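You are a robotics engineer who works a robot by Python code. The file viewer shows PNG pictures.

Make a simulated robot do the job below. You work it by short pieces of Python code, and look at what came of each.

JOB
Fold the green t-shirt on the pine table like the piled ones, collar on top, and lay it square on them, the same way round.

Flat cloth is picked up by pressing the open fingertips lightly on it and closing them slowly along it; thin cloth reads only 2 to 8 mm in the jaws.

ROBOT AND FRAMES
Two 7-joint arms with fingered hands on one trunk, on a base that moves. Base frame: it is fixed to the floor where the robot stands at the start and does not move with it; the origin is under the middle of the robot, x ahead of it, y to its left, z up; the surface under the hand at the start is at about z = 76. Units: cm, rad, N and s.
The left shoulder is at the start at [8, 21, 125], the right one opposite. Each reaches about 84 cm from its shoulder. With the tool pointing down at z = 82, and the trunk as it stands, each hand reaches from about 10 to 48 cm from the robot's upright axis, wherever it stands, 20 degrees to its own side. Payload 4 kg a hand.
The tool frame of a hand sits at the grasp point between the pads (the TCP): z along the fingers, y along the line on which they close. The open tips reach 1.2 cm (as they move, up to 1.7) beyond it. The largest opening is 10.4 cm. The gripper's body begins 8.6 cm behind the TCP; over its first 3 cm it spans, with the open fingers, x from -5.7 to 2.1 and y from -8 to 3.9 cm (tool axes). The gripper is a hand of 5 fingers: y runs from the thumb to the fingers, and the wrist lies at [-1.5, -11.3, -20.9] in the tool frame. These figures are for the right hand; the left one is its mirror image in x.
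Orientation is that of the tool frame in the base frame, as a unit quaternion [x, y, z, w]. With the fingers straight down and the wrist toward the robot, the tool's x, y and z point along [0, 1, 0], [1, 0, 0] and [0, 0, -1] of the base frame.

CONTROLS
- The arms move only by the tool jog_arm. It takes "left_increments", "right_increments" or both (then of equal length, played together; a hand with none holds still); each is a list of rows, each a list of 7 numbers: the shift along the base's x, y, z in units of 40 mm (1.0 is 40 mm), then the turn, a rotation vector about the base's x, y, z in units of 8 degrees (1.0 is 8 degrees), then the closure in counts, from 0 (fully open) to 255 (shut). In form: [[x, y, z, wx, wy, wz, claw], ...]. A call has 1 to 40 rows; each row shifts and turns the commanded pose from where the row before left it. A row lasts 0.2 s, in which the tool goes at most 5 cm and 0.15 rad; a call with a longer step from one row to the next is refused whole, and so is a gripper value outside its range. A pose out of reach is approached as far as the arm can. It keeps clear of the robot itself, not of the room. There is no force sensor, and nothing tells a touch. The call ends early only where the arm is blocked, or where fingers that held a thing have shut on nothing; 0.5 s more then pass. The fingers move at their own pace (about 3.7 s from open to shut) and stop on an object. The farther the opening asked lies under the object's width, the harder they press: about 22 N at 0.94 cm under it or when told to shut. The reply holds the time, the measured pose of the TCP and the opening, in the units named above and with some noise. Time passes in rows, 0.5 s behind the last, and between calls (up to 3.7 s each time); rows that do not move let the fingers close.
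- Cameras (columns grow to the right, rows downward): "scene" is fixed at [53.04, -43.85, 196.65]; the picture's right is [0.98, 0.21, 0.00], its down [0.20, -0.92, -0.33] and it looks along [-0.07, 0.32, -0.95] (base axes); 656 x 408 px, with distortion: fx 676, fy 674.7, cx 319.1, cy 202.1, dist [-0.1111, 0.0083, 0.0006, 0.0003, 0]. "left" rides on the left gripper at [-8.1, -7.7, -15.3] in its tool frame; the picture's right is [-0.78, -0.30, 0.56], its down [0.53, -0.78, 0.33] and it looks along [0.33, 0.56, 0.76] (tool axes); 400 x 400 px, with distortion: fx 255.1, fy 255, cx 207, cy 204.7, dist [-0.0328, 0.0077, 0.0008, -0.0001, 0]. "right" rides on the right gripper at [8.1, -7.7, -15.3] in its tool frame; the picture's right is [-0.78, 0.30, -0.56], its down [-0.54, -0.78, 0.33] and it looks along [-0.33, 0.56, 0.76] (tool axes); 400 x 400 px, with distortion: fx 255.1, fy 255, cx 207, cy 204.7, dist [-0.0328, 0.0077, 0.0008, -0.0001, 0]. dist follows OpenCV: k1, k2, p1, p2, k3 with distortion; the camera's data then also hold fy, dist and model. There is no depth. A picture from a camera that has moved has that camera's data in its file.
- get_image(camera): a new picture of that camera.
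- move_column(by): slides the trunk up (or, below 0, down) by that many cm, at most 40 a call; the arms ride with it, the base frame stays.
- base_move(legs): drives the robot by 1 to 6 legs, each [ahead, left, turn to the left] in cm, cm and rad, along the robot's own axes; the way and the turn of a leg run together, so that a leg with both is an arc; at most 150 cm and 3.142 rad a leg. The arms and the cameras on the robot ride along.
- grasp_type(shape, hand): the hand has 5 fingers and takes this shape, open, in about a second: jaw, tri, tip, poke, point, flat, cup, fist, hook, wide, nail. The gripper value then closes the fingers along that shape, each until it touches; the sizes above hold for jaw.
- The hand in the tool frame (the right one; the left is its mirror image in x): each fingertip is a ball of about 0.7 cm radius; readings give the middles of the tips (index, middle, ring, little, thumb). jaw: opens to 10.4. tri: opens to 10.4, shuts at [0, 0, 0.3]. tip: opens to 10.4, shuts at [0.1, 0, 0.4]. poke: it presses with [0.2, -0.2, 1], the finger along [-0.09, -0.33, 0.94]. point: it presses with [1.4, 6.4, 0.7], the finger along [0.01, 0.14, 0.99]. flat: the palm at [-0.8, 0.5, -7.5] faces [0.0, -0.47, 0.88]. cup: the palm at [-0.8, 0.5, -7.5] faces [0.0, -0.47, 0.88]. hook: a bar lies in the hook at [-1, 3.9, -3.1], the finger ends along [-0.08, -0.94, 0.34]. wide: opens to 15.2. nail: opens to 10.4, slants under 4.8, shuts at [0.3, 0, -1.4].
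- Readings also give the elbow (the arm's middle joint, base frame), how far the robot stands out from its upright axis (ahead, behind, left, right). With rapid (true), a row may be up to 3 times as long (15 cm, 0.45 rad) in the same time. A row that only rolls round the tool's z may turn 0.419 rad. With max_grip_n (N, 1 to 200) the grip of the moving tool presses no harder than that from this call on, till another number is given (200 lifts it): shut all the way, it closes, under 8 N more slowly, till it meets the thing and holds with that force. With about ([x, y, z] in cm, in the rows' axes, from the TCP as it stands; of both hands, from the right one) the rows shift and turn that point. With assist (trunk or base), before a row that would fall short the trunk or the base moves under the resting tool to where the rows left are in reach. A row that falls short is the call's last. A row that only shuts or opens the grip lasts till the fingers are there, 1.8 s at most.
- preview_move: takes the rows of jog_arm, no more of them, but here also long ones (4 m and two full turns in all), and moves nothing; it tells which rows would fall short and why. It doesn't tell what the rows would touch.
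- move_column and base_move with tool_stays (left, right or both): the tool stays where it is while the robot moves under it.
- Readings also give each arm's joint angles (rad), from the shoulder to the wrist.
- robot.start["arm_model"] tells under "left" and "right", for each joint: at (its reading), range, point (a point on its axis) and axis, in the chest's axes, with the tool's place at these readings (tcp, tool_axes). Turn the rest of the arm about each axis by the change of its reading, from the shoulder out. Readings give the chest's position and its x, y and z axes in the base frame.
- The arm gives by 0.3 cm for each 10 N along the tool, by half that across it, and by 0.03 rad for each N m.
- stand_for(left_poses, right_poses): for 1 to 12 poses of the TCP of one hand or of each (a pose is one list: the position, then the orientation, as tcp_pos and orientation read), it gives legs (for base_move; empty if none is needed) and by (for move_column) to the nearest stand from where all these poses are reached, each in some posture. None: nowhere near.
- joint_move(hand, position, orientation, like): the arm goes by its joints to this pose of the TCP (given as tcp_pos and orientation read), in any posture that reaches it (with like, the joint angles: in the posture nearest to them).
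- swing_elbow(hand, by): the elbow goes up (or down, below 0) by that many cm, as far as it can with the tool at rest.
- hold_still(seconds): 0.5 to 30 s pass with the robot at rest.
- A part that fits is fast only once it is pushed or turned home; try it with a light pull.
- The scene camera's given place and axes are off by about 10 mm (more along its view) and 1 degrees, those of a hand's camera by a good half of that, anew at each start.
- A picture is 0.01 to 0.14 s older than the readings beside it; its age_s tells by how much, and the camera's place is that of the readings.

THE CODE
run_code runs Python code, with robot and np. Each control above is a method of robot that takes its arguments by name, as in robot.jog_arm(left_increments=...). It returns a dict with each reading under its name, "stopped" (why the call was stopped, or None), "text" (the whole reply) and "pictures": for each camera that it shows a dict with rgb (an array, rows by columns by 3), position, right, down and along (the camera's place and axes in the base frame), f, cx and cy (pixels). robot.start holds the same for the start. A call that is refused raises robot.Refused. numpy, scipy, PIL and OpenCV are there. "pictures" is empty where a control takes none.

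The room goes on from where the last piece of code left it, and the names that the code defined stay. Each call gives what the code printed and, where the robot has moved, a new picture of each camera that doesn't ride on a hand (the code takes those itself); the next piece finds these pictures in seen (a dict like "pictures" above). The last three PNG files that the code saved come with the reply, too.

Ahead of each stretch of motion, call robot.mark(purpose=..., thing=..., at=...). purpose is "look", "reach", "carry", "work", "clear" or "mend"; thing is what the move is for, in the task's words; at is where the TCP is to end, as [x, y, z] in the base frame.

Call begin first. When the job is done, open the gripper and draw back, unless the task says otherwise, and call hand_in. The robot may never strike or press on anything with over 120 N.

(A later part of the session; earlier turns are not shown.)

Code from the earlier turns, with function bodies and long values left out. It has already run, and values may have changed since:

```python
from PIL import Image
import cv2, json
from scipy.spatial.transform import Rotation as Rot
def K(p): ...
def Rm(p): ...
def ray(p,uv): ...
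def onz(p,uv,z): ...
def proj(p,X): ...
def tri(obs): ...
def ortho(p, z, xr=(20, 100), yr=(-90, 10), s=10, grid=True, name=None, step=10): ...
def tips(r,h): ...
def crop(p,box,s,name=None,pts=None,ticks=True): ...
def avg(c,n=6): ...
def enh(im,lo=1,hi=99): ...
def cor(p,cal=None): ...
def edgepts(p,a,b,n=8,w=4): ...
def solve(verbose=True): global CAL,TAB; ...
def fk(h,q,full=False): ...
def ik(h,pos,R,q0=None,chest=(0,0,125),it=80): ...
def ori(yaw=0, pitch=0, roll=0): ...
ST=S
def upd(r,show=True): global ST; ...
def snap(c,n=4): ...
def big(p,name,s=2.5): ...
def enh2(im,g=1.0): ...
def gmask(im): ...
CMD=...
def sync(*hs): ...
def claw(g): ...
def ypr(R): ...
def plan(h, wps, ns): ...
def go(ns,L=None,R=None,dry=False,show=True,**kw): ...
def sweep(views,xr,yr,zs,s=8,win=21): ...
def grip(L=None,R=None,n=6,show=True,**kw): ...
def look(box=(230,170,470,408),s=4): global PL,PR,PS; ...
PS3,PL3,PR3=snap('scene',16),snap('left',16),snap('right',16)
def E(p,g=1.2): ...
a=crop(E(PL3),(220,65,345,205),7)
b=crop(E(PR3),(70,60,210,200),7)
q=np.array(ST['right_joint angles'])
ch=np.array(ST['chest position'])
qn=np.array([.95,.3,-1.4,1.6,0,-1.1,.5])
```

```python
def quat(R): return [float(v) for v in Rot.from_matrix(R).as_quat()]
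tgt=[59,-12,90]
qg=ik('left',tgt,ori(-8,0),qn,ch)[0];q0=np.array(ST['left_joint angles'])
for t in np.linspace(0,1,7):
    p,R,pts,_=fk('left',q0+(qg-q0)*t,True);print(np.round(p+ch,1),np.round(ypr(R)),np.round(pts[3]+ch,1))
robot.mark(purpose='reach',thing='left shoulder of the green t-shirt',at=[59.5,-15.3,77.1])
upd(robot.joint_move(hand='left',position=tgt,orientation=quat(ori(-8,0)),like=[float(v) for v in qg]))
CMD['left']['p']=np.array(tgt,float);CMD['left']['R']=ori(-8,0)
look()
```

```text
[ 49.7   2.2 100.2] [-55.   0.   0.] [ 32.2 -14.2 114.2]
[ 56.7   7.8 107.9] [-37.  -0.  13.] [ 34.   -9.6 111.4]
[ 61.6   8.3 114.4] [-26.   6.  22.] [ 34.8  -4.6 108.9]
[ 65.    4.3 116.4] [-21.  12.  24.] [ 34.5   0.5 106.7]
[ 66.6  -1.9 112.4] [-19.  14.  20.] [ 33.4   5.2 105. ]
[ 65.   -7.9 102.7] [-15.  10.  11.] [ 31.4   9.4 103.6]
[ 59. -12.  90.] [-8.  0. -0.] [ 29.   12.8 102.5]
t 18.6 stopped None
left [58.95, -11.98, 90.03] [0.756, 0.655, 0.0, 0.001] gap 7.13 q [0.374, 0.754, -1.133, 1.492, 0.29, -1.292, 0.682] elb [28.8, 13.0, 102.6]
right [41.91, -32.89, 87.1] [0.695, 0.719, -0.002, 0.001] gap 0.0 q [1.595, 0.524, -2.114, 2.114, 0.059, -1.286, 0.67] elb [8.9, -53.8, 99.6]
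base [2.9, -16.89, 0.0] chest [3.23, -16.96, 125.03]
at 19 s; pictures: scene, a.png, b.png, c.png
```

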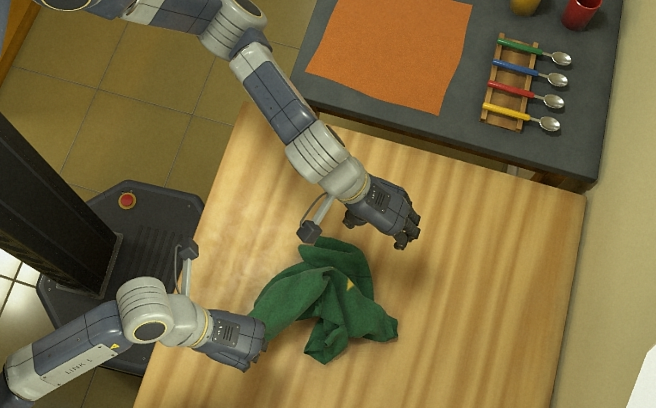

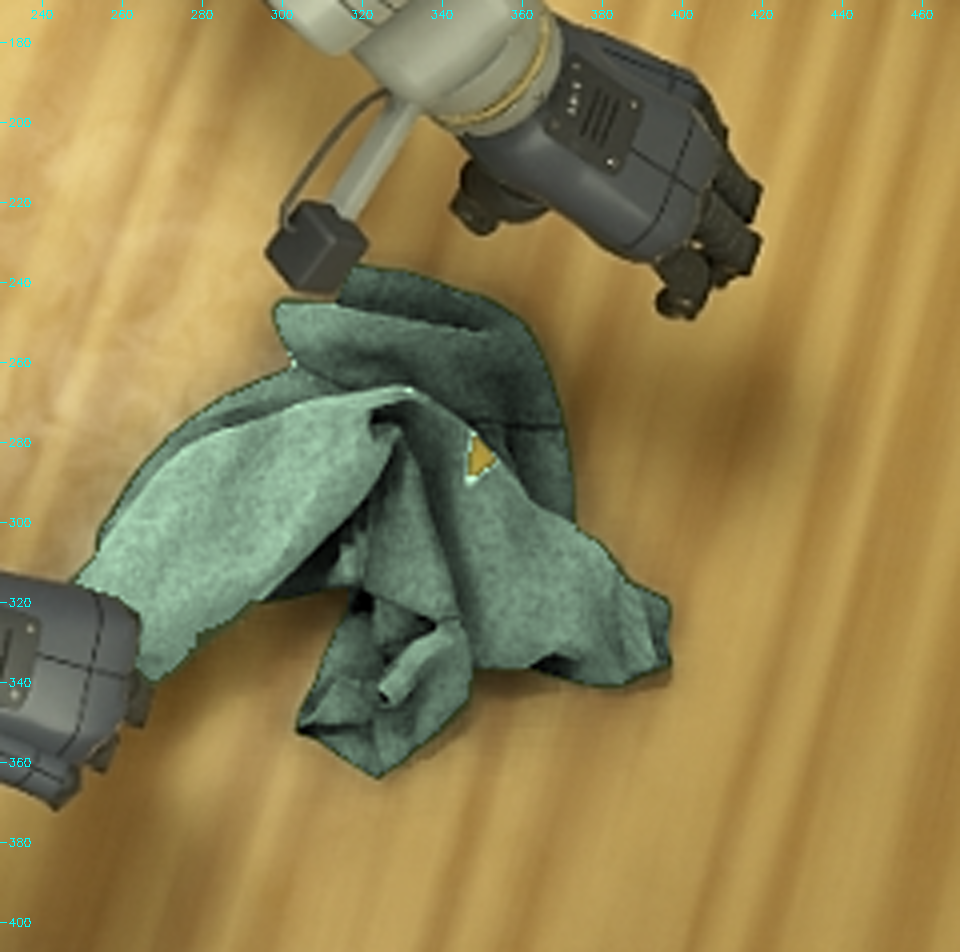

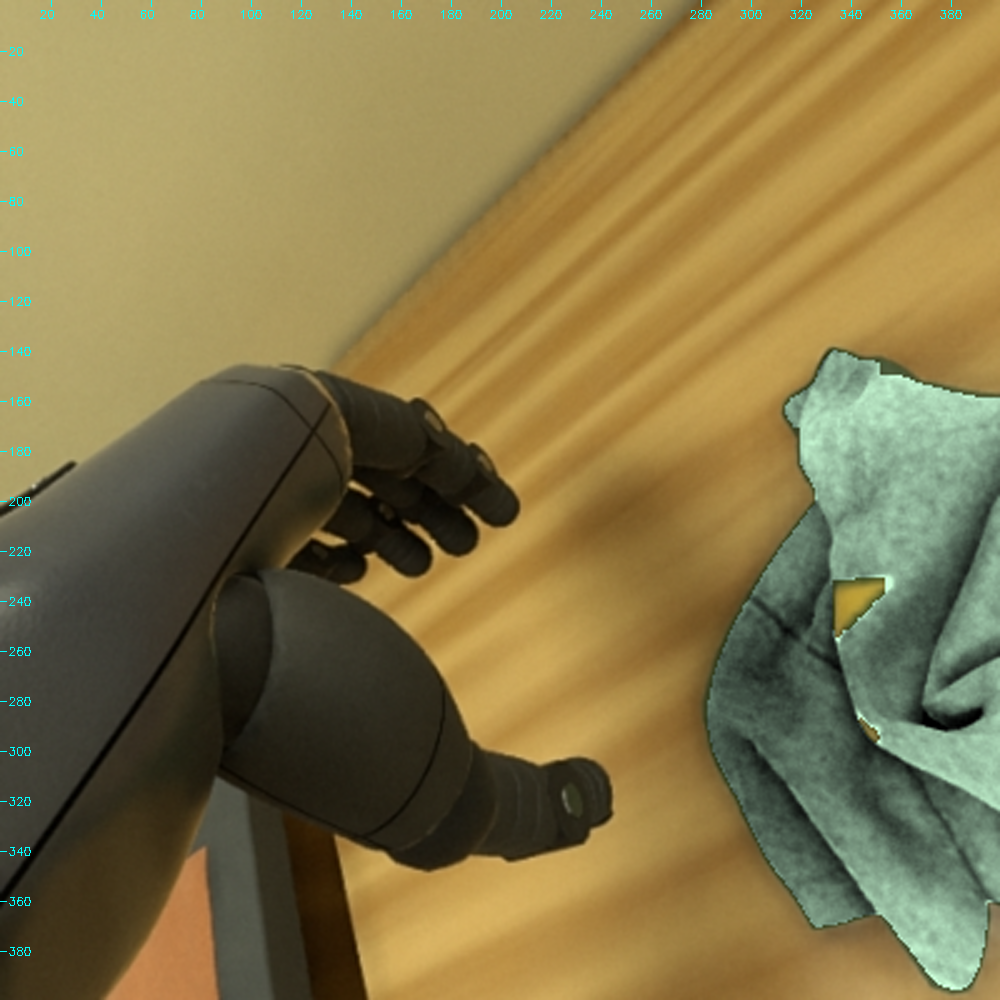

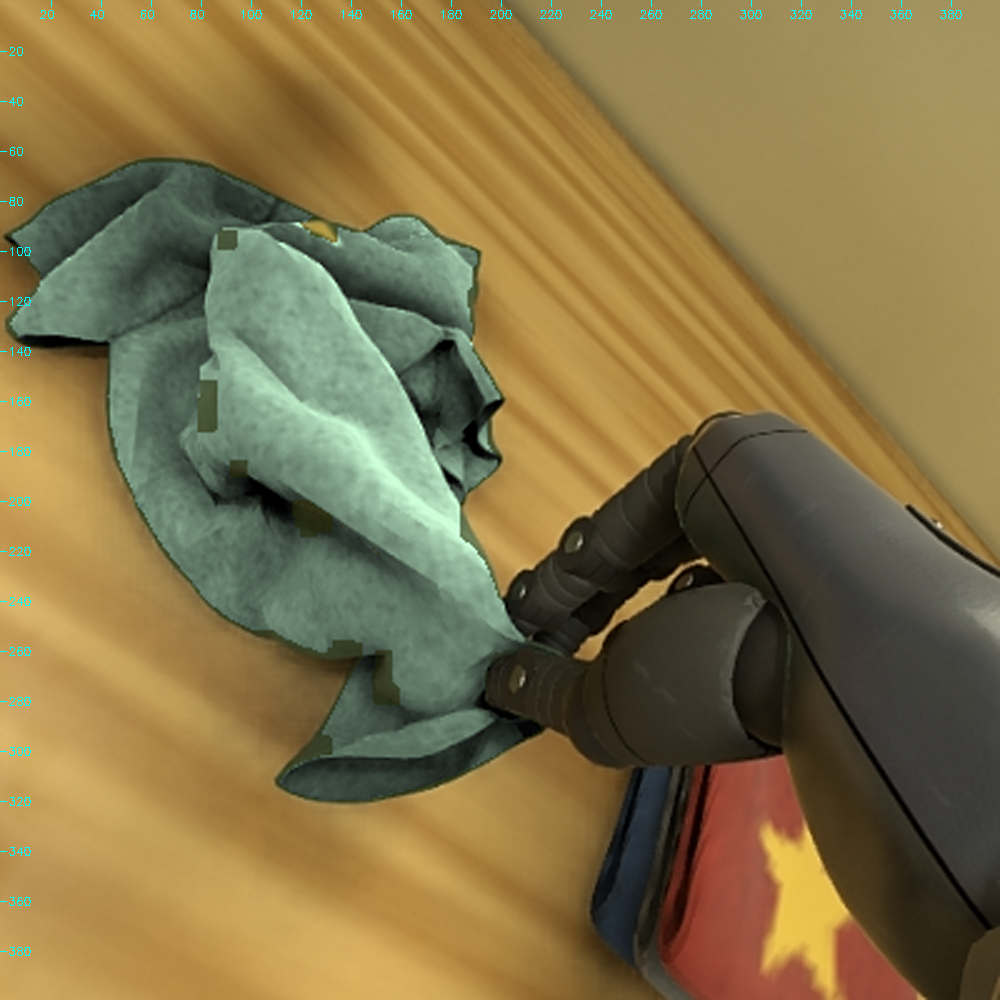

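```python
print(tri([(cor(PS),(370,276)),(cor(PL),(299,238.5))]))
go([5,3],L=[([59.2,-15.3,81.5],(-5,0),claw(4.4)),([59.2,-15.6,77.1],(-5,0))])
p=snap('left');a=crop(E(p),(100,120,400,400),3)
grip(L=255,n=1)
p=snap('left');b=crop(E(p),(100,120,400,400),3);Image.fromarray(np.hstack([a,b])).save('a.png');print(ST['left_fingertips'])
```

```text
(array([ 60.46, -16.33,  77.23]), [np.float64(0.10322869807248318), np.float64(0.10322869807248541)])
t 20.5 stopped None
left [59.16, -15.64, 77.33] [0.738, 0.675, -0.001, -0.001] gap 4.31 q [0.188, 0.651, -1.166, 1.121, 0.106, -0.981, 0.89] elb [27.8, 9.2, 100.7]
right [41.86, -32.9, 87.12] [0.695, 0.719, -0.002, 0.001] gap 0.0 q [1.595, 0.524, -2.112, 2.114, 0.059, -1.288, 0.668] elb [8.9, -53.8, 99.6]
base [2.9, -16.89, 0.0] chest [3.15, -16.98, 125.01]
left err [-0.04 -0.04  0.23] ypr [-5.1 -0.2 -0. ]
t 23.1 stopped None
left [59.15, -15.66, 77.4] [0.738, 0.675, -0.001, -0.001] gap 0.0 q [0.187, 0.651, -1.166, 1.122, 0.108, -0.983, 0.89] elb [27.9, 9.19, 100.7]
right [41.87, -32.89, 87.11] [0.695, 0.719, -0.002, 0.001] gap 0.0 q [1.593, 0.524, -2.11, 2.114, 0.059, -1.288, 0.668] elb [8.9, -53.7, 99.5]
base [2.9, -16.89, 0.0] chest [3.13, -16.97, 125.0]
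[[-0.7, 0.19, 0.47], [1.02, 0.27, 0.41], [2.76, -0.1, 0.08], [4.21, 0.13, -1.21], [-0.03, -1.11, 0.36]]
at 23 s; pictures: scene, a.png
```

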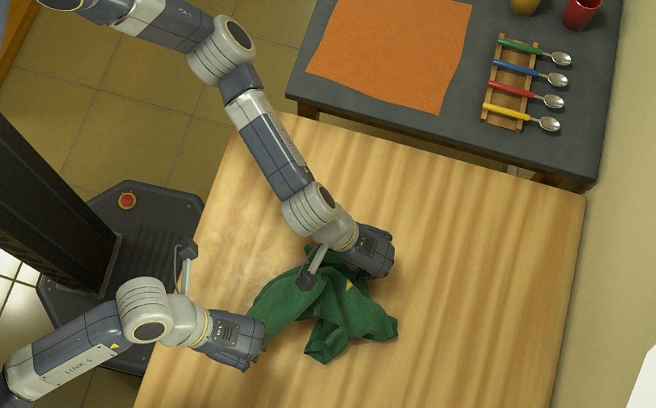

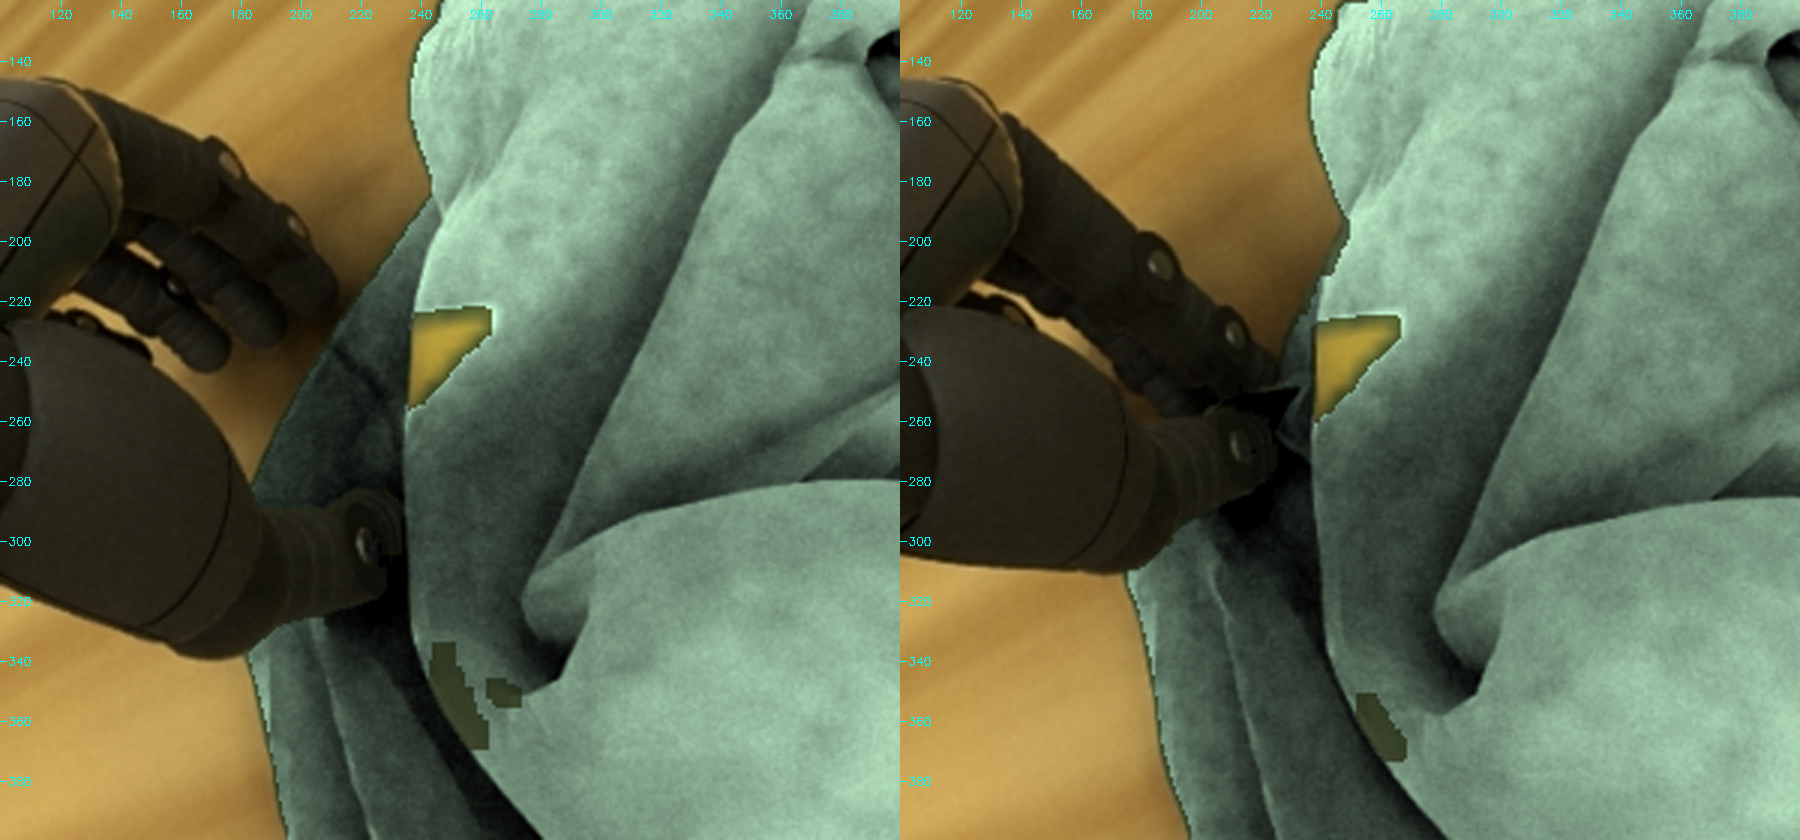

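```python
robot.mark(purpose='work',thing='green t-shirt: spread the shoulders',at=[60.5,-3,81])
go([3,6],L=[([59.8,-13,80],),([60.5,-3,81],)],R=[([39.5,-32,85],),([34,-28,80],)])
look((200,130,470,408),3.5)
```

```text
t 25.4 stopped None
left [60.44, -3.02, 80.96] [0.738, 0.674, -0.002, -0.002] gap 0.0 q [0.613, 0.618, -1.201, 1.326, 0.271, -0.998, 0.515] elb [23.6, 15.3, 100.2]
right [33.9, -27.88, 80.11] [0.695, 0.719, -0.002, 0.001] gap 0.0 q [1.351, 0.714, -2.564, 2.047, -0.272, -1.265, 1.391] elb [14.5, -58.6, 103.5]
base [2.9, -16.89, 0.0] chest [3.23, -16.93, 125.04]
left err [-0.06 -0.02 -0.04] ypr [-5.2 -0.3 -0. ]
right err [-0.1   0.12  0.11] ypr [ 1.9 -0.1 -0.2]
at 26 s; pictures: scene, a.png, b.png, c.png
```

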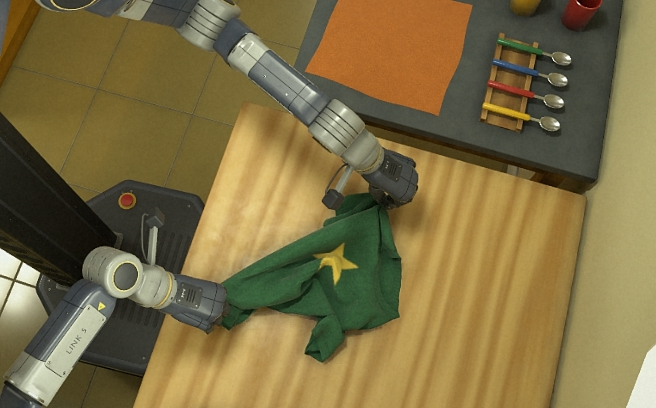

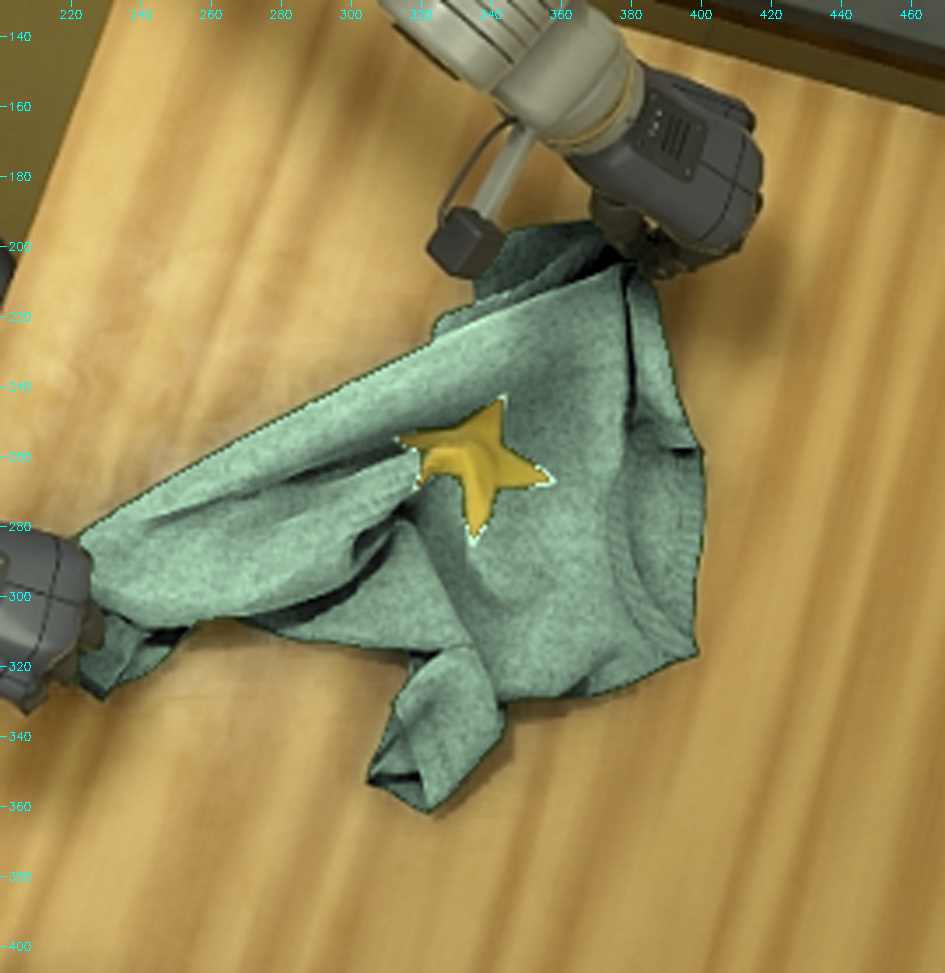

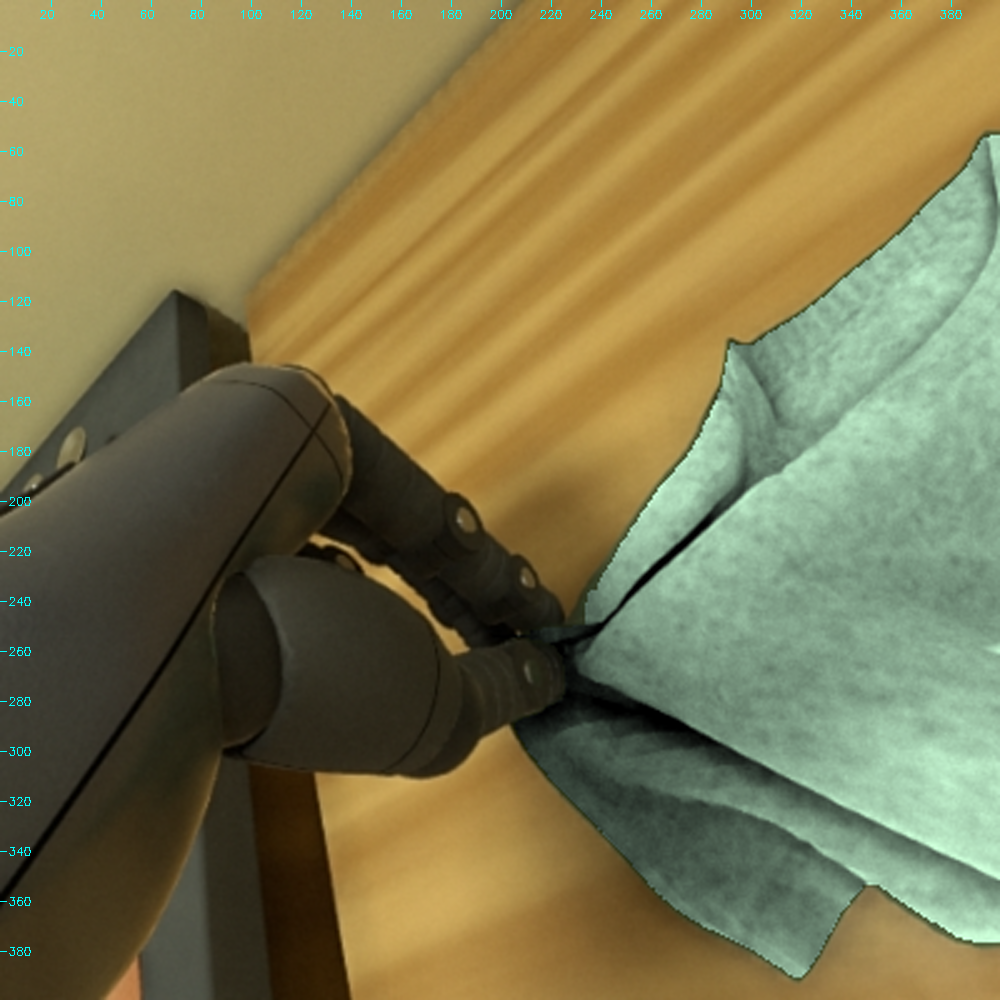

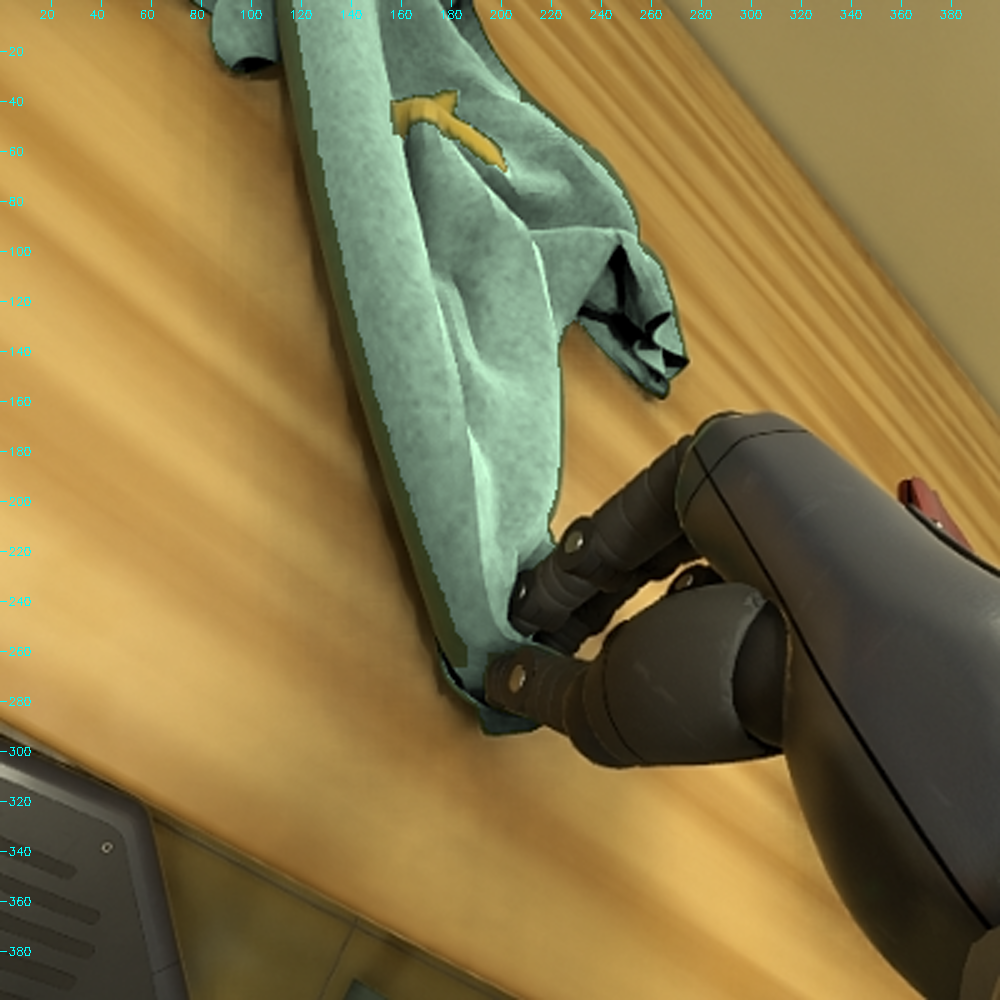

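```python
PS4,PL4,PR4=snap('scene',16),snap('left',8),snap('right',16)
ortho(E(cor(PS4)),77.5,(30,72),(-38,4),25,name='a.png',step=2)
a=crop(E(PS4),(295,295,405,370),9);b=crop(E(PR4),(190,40,290,165),7)
Image.fromarray(np.hstack([np.pad(a,((0,b.shape[0]-a.shape[0]),(0,0),(0,0))),b])).save('b.png')
print(tri([(cor(PS4),(334,314)),(cor(PR4),(246,93))]),tri([(cor(PS4),(343,330)),(cor(PR4),(255,97))]))
```

```text
(array([ 55.46, -25.1 ,  79.4 ]), [np.float64(0.17527790659375683), np.float64(0.17527790659375508)]) (array([ 57.68, -27.04,  78.57]), [np.float64(0.13737994953066032), np.float64(0.1373799495306641)])
at 26 s; pictures: a.png, b.png
```

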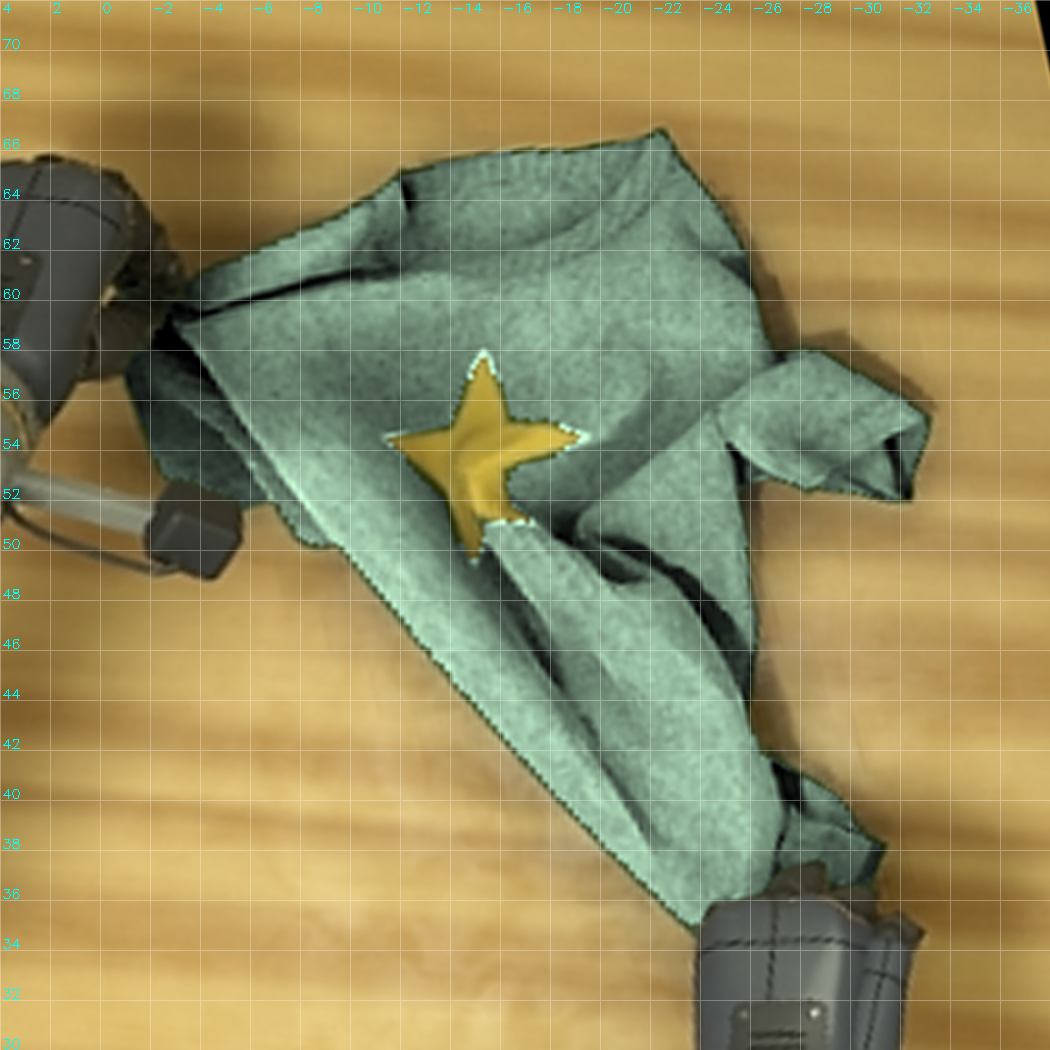

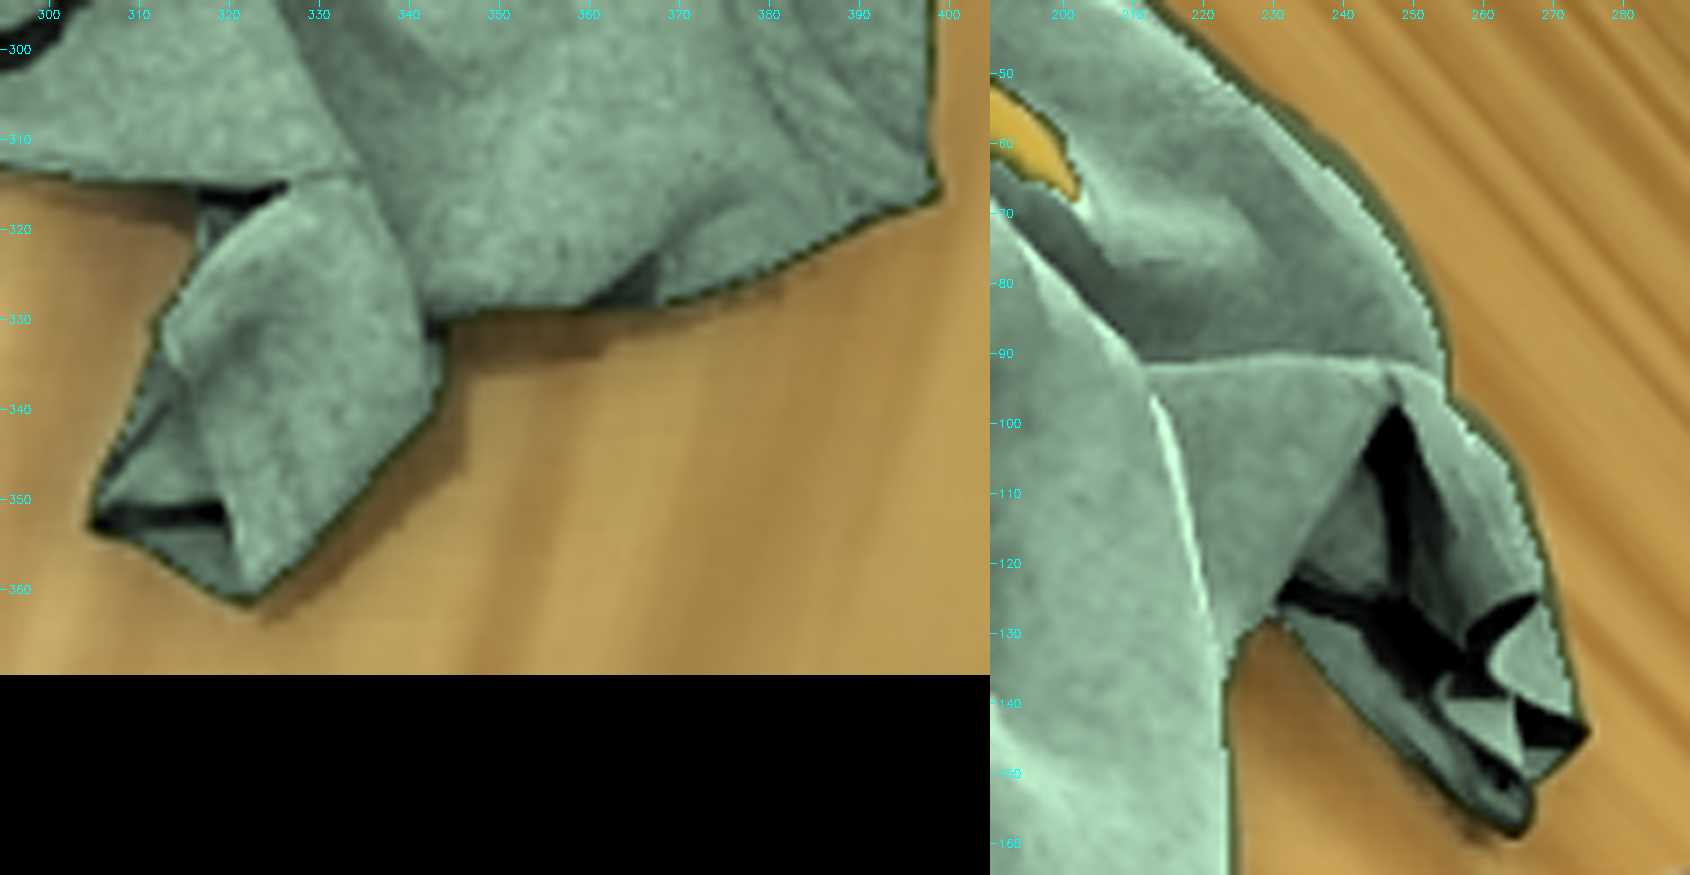

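```python
robot.mark(purpose='clear',thing='hem of the green t-shirt',at=[34,-28,80])
grip(R=claw(4.0),n=1,show=False)
robot.mark(purpose='reach',thing='right shoulder of the green t-shirt',at=[57,-27,88])
go([3,9],L=[([60.3,-2,81.5],),([59,5,83.5],)],R=[([35.5,-28.5,86],None,claw(5)),([55,-29,89],(-20,0))])
look((200,100,470,408),3.2)
```

```text
t 30.4 stopped None
left [58.95, 5.04, 83.5] [0.738, 0.675, -0.001, -0.001] gap 0.0 q [0.892, 0.606, -1.227, 1.457, 0.401, -1.044, 0.276] elb [19.8, 18.1, 100.0]
right [54.89, -28.85, 89.1] [0.818, 0.575, -0.002, 0.0] gap 4.84 q [0.543, 0.686, -1.295, 1.656, 0.082, -1.559, 1.141] elb [25.9, -49.2, 101.5]
base [2.9, -16.89, 0.0] chest [3.27, -16.89, 125.05]
left err [-0.05  0.04  0.  ] ypr [-5.1 -0.2 -0. ]
right err [-0.11  0.15  0.1 ] ypr [-19.8  -0.1  -0.2]
at 30 s; pictures: scene, a.png, b.png, c.png
```

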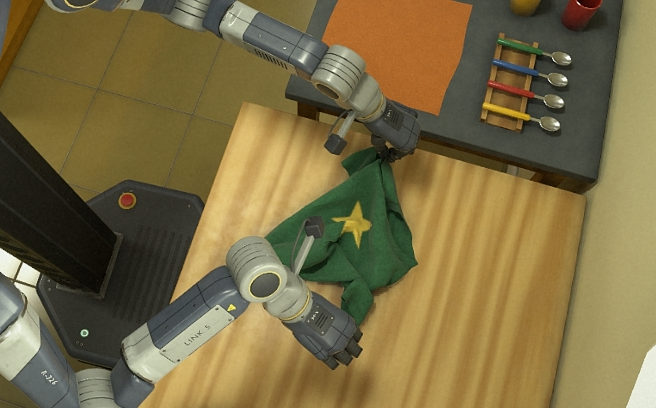

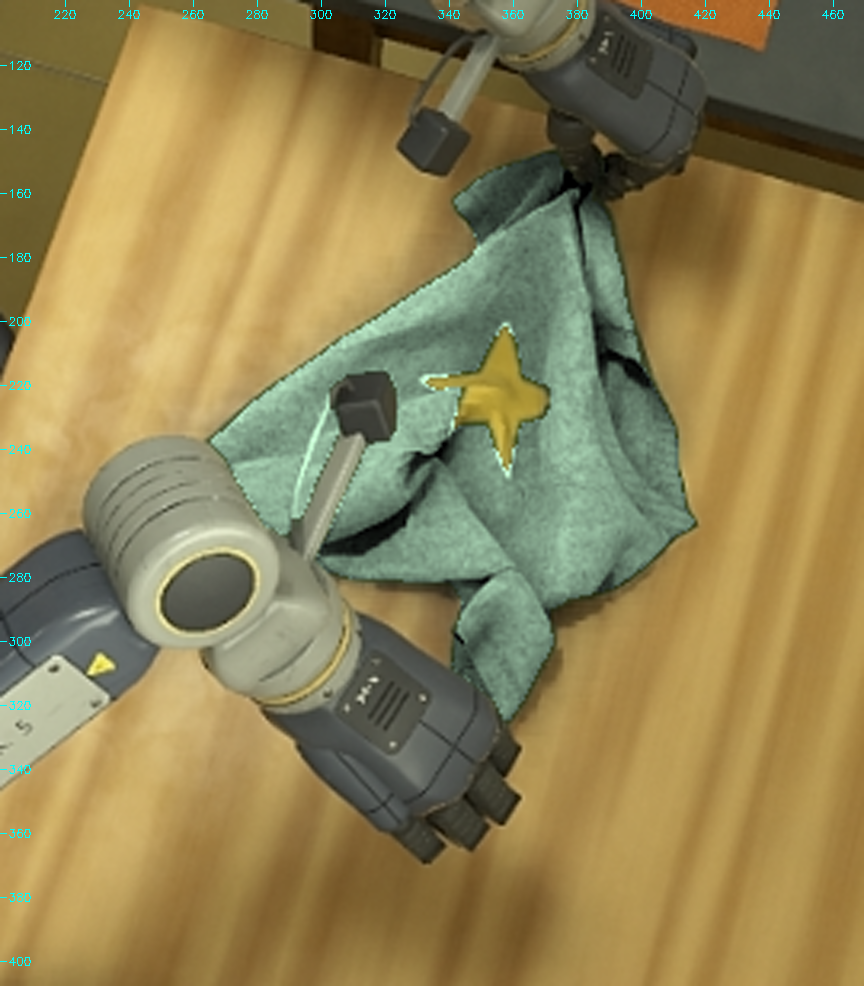

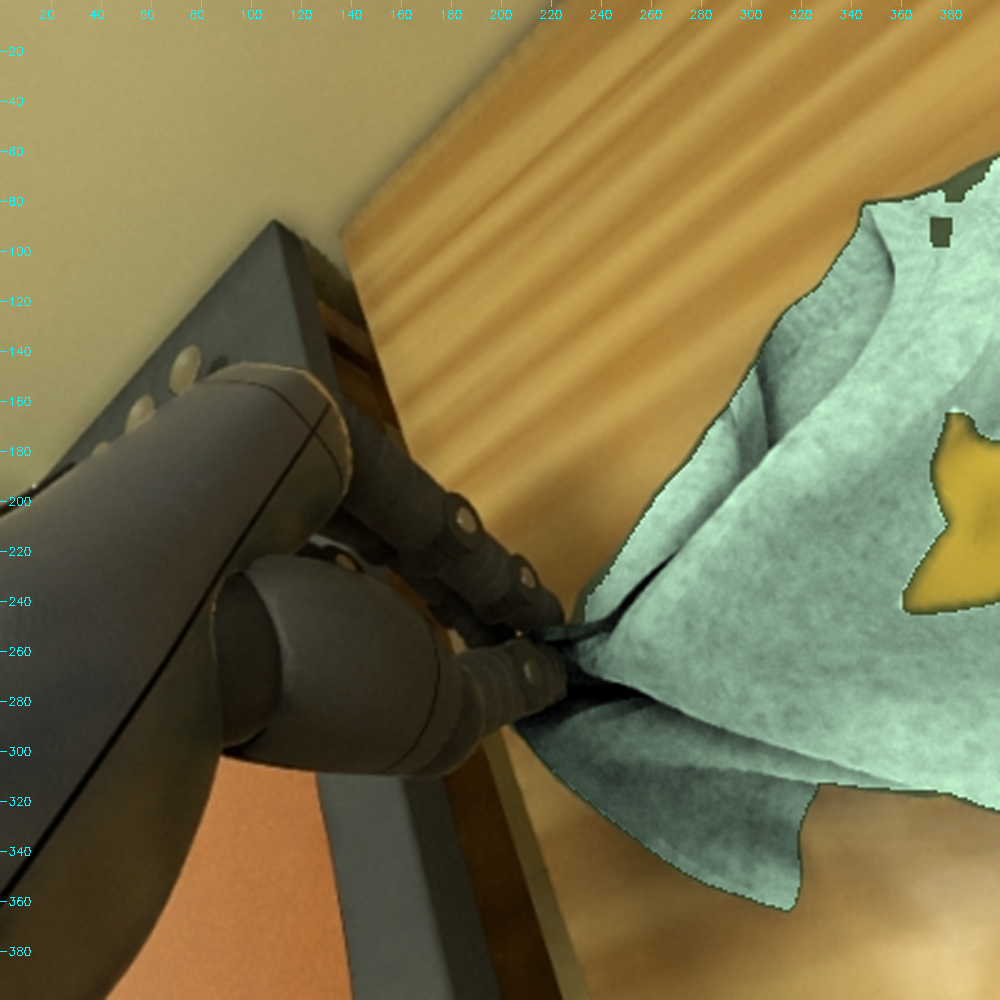

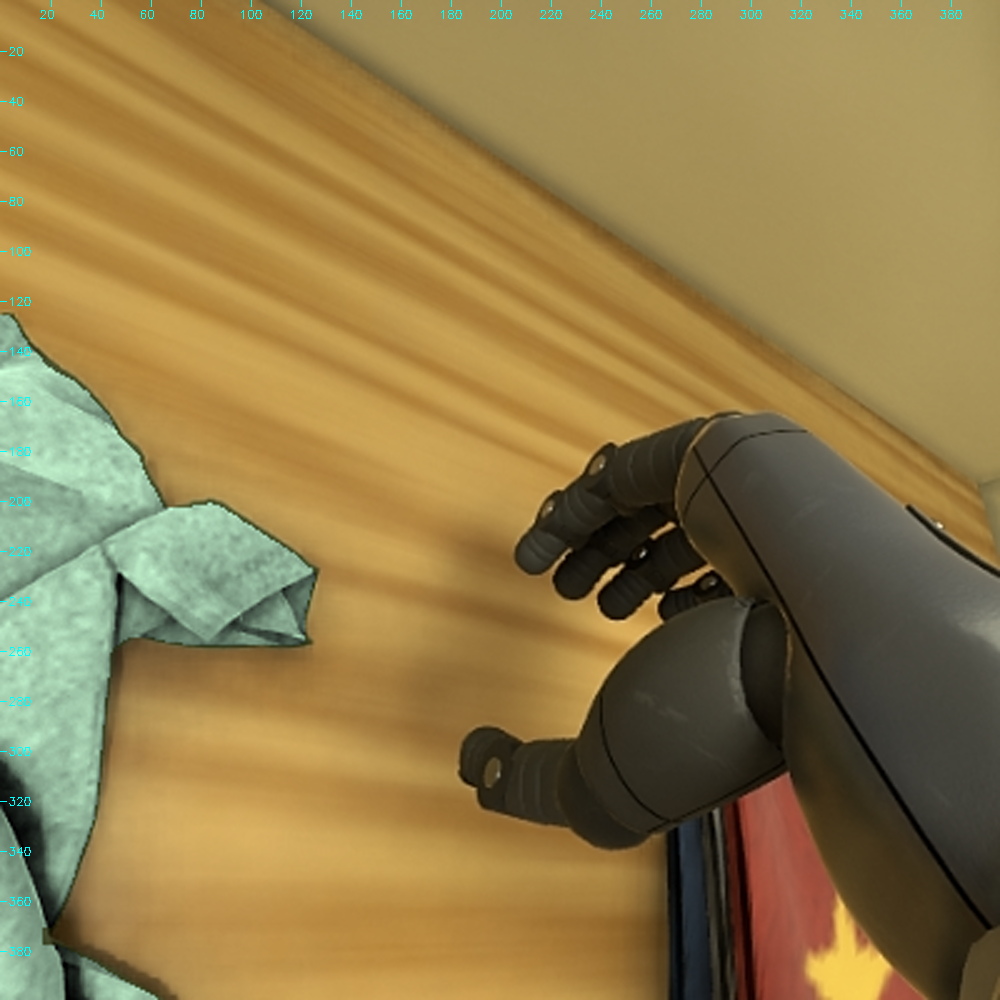

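```python
ortho(E(cor(PS)),77.5,(48,72),(-30,-2),35,name='a.png',step=2)
ortho(E(cor(PR)),77.5,(48,72),(-30,-2),35,name='b.png',step=2)
print(tri([(cor(PS),(417,263)),(cor(PR),(3,125))]),tri([(cor(PS),(372,290)),(cor(PR),(65,202))]))
```

```text
(array([ 68.43, -11.89,  76.02]), [np.float64(0.046709558995701526), np.float64(0.046709558995701145)]) (array([ 61.13, -19.1 ,  77.82]), [np.float64(0.15163428873673118), np.float64(0.15163428873670642)])
at 30 s; pictures: a.png, b.png
```

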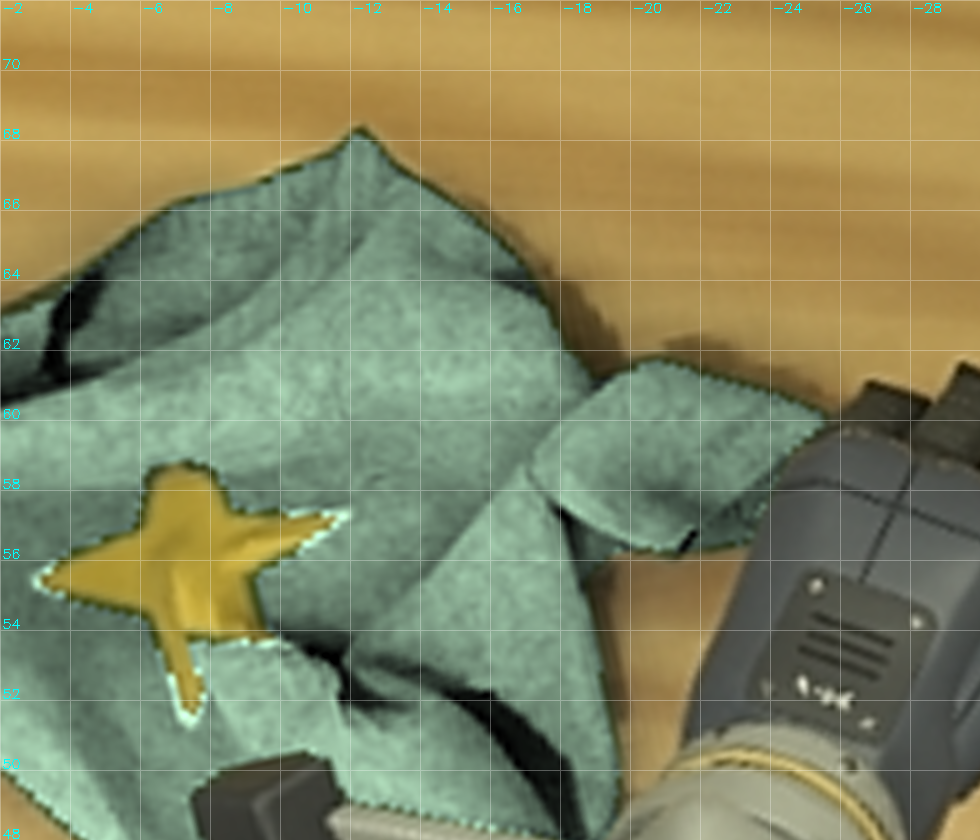

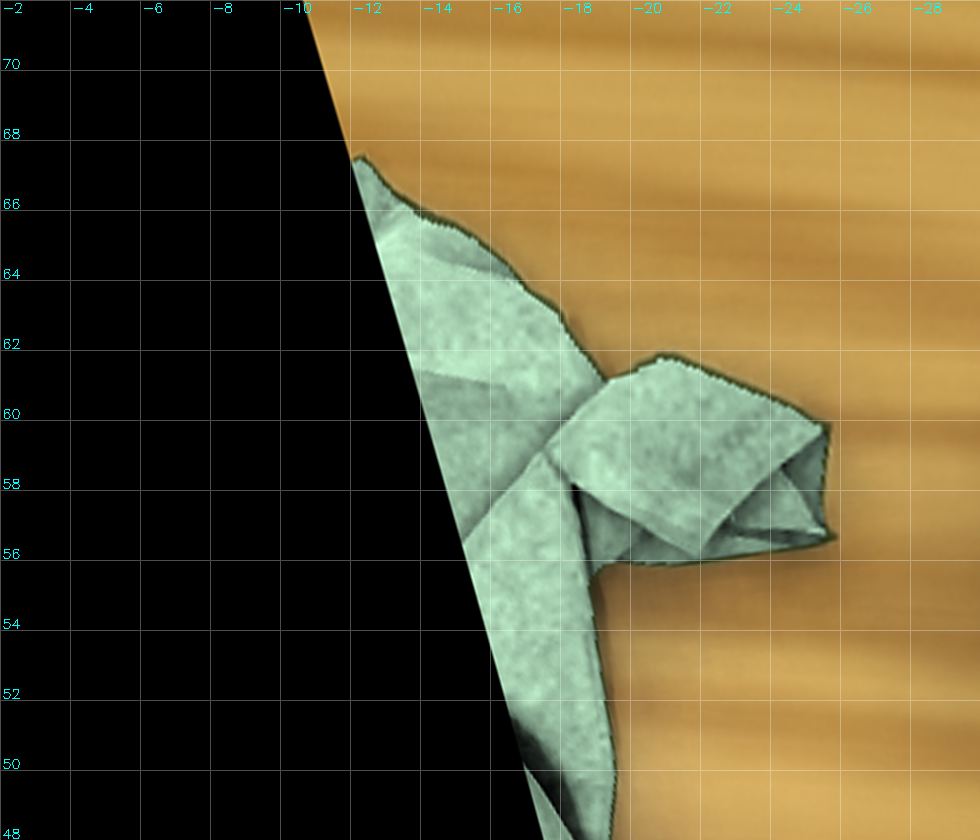

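```python
mv=dict(ns=[7,4],R=[([63.6,-16.3,82.5],(-31,0),claw(4.4)),([63.9,-15.9,77.1],(-31,0))])
r=go(**mv,dry=True)
if 'every row' in r['text']:
    robot.mark(purpose='reach',thing='right shoulder of the green t-shirt',at=[63.9,-15.9,77.1])
    go(**mv)
    p=snap('right');a=crop(E(p),(30,120,330,400),3)
    grip(R=255,n=1)
    p=snap('right');b=crop(E(p),(30,120,330,400),3);Image.fromarray(np.hstack([a,b])).save('a.png');print(ST['right_fingertips'])
```

```text
right rows 11 max step 3.19 cm 2.21 deg
every row is in reach
right fingertips at the last pose, as now bent (base frame): [[66.9, -16.9, 76.8], [66.0, -18.4, 76.8], [65.1, -19.9, 77.2], [64.5, -21.2, 78.4], [61.0, -14.1, 76.9]]
t 33.0 stopped None
left [58.97, 5.1, 83.51] [0.738, 0.675, -0.001, -0.001] gap 0.0 q [0.892, 0.606, -1.225, 1.459, 0.401, -1.045, 0.278] elb [19.9, 18.1, 100.0]
right [63.8, -15.7, 77.3] [0.87, 0.493, -0.002, -0.001] gap 4.42 q [-0.29, 0.925, -1.052, 0.559, 0.133, -1.189, 1.573] elb [33.8, -32.9, 106.1]
base [2.9, -16.89, 0.0] chest [3.28, -16.81, 124.98]
right err [-0.1  0.2  0.2] ypr [-30.9  -0.2  -0.1]
t 35.8 stopped None
left [58.98, 5.1, 83.5] [0.738, 0.675, -0.001, -0.001] gap 0.0 q [0.89, 0.607, -1.225, 1.457, 0.403, -1.045, 0.278] elb [19.9, 18.1, 100.0]
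right [63.78, -15.64, 77.38] [0.87, 0.492, -0.002, -0.001] gap 0.0 q [-0.29, 0.925, -1.052, 0.56, 0.134, -1.19, 1.573] elb [33.9, -32.9, 106.1]
base [2.91, -16.89, 0.0] chest [3.26, -16.8, 124.97]
[[0.75, 0.15, 0.42], [-1.09, 0.41, 0.43], [-2.79, 0.04, 0.13], [-4.23, 0.05, -1.21], [-0.06, -1.25, 0.36]]
at 36 s; pictures: scene, a.png
```

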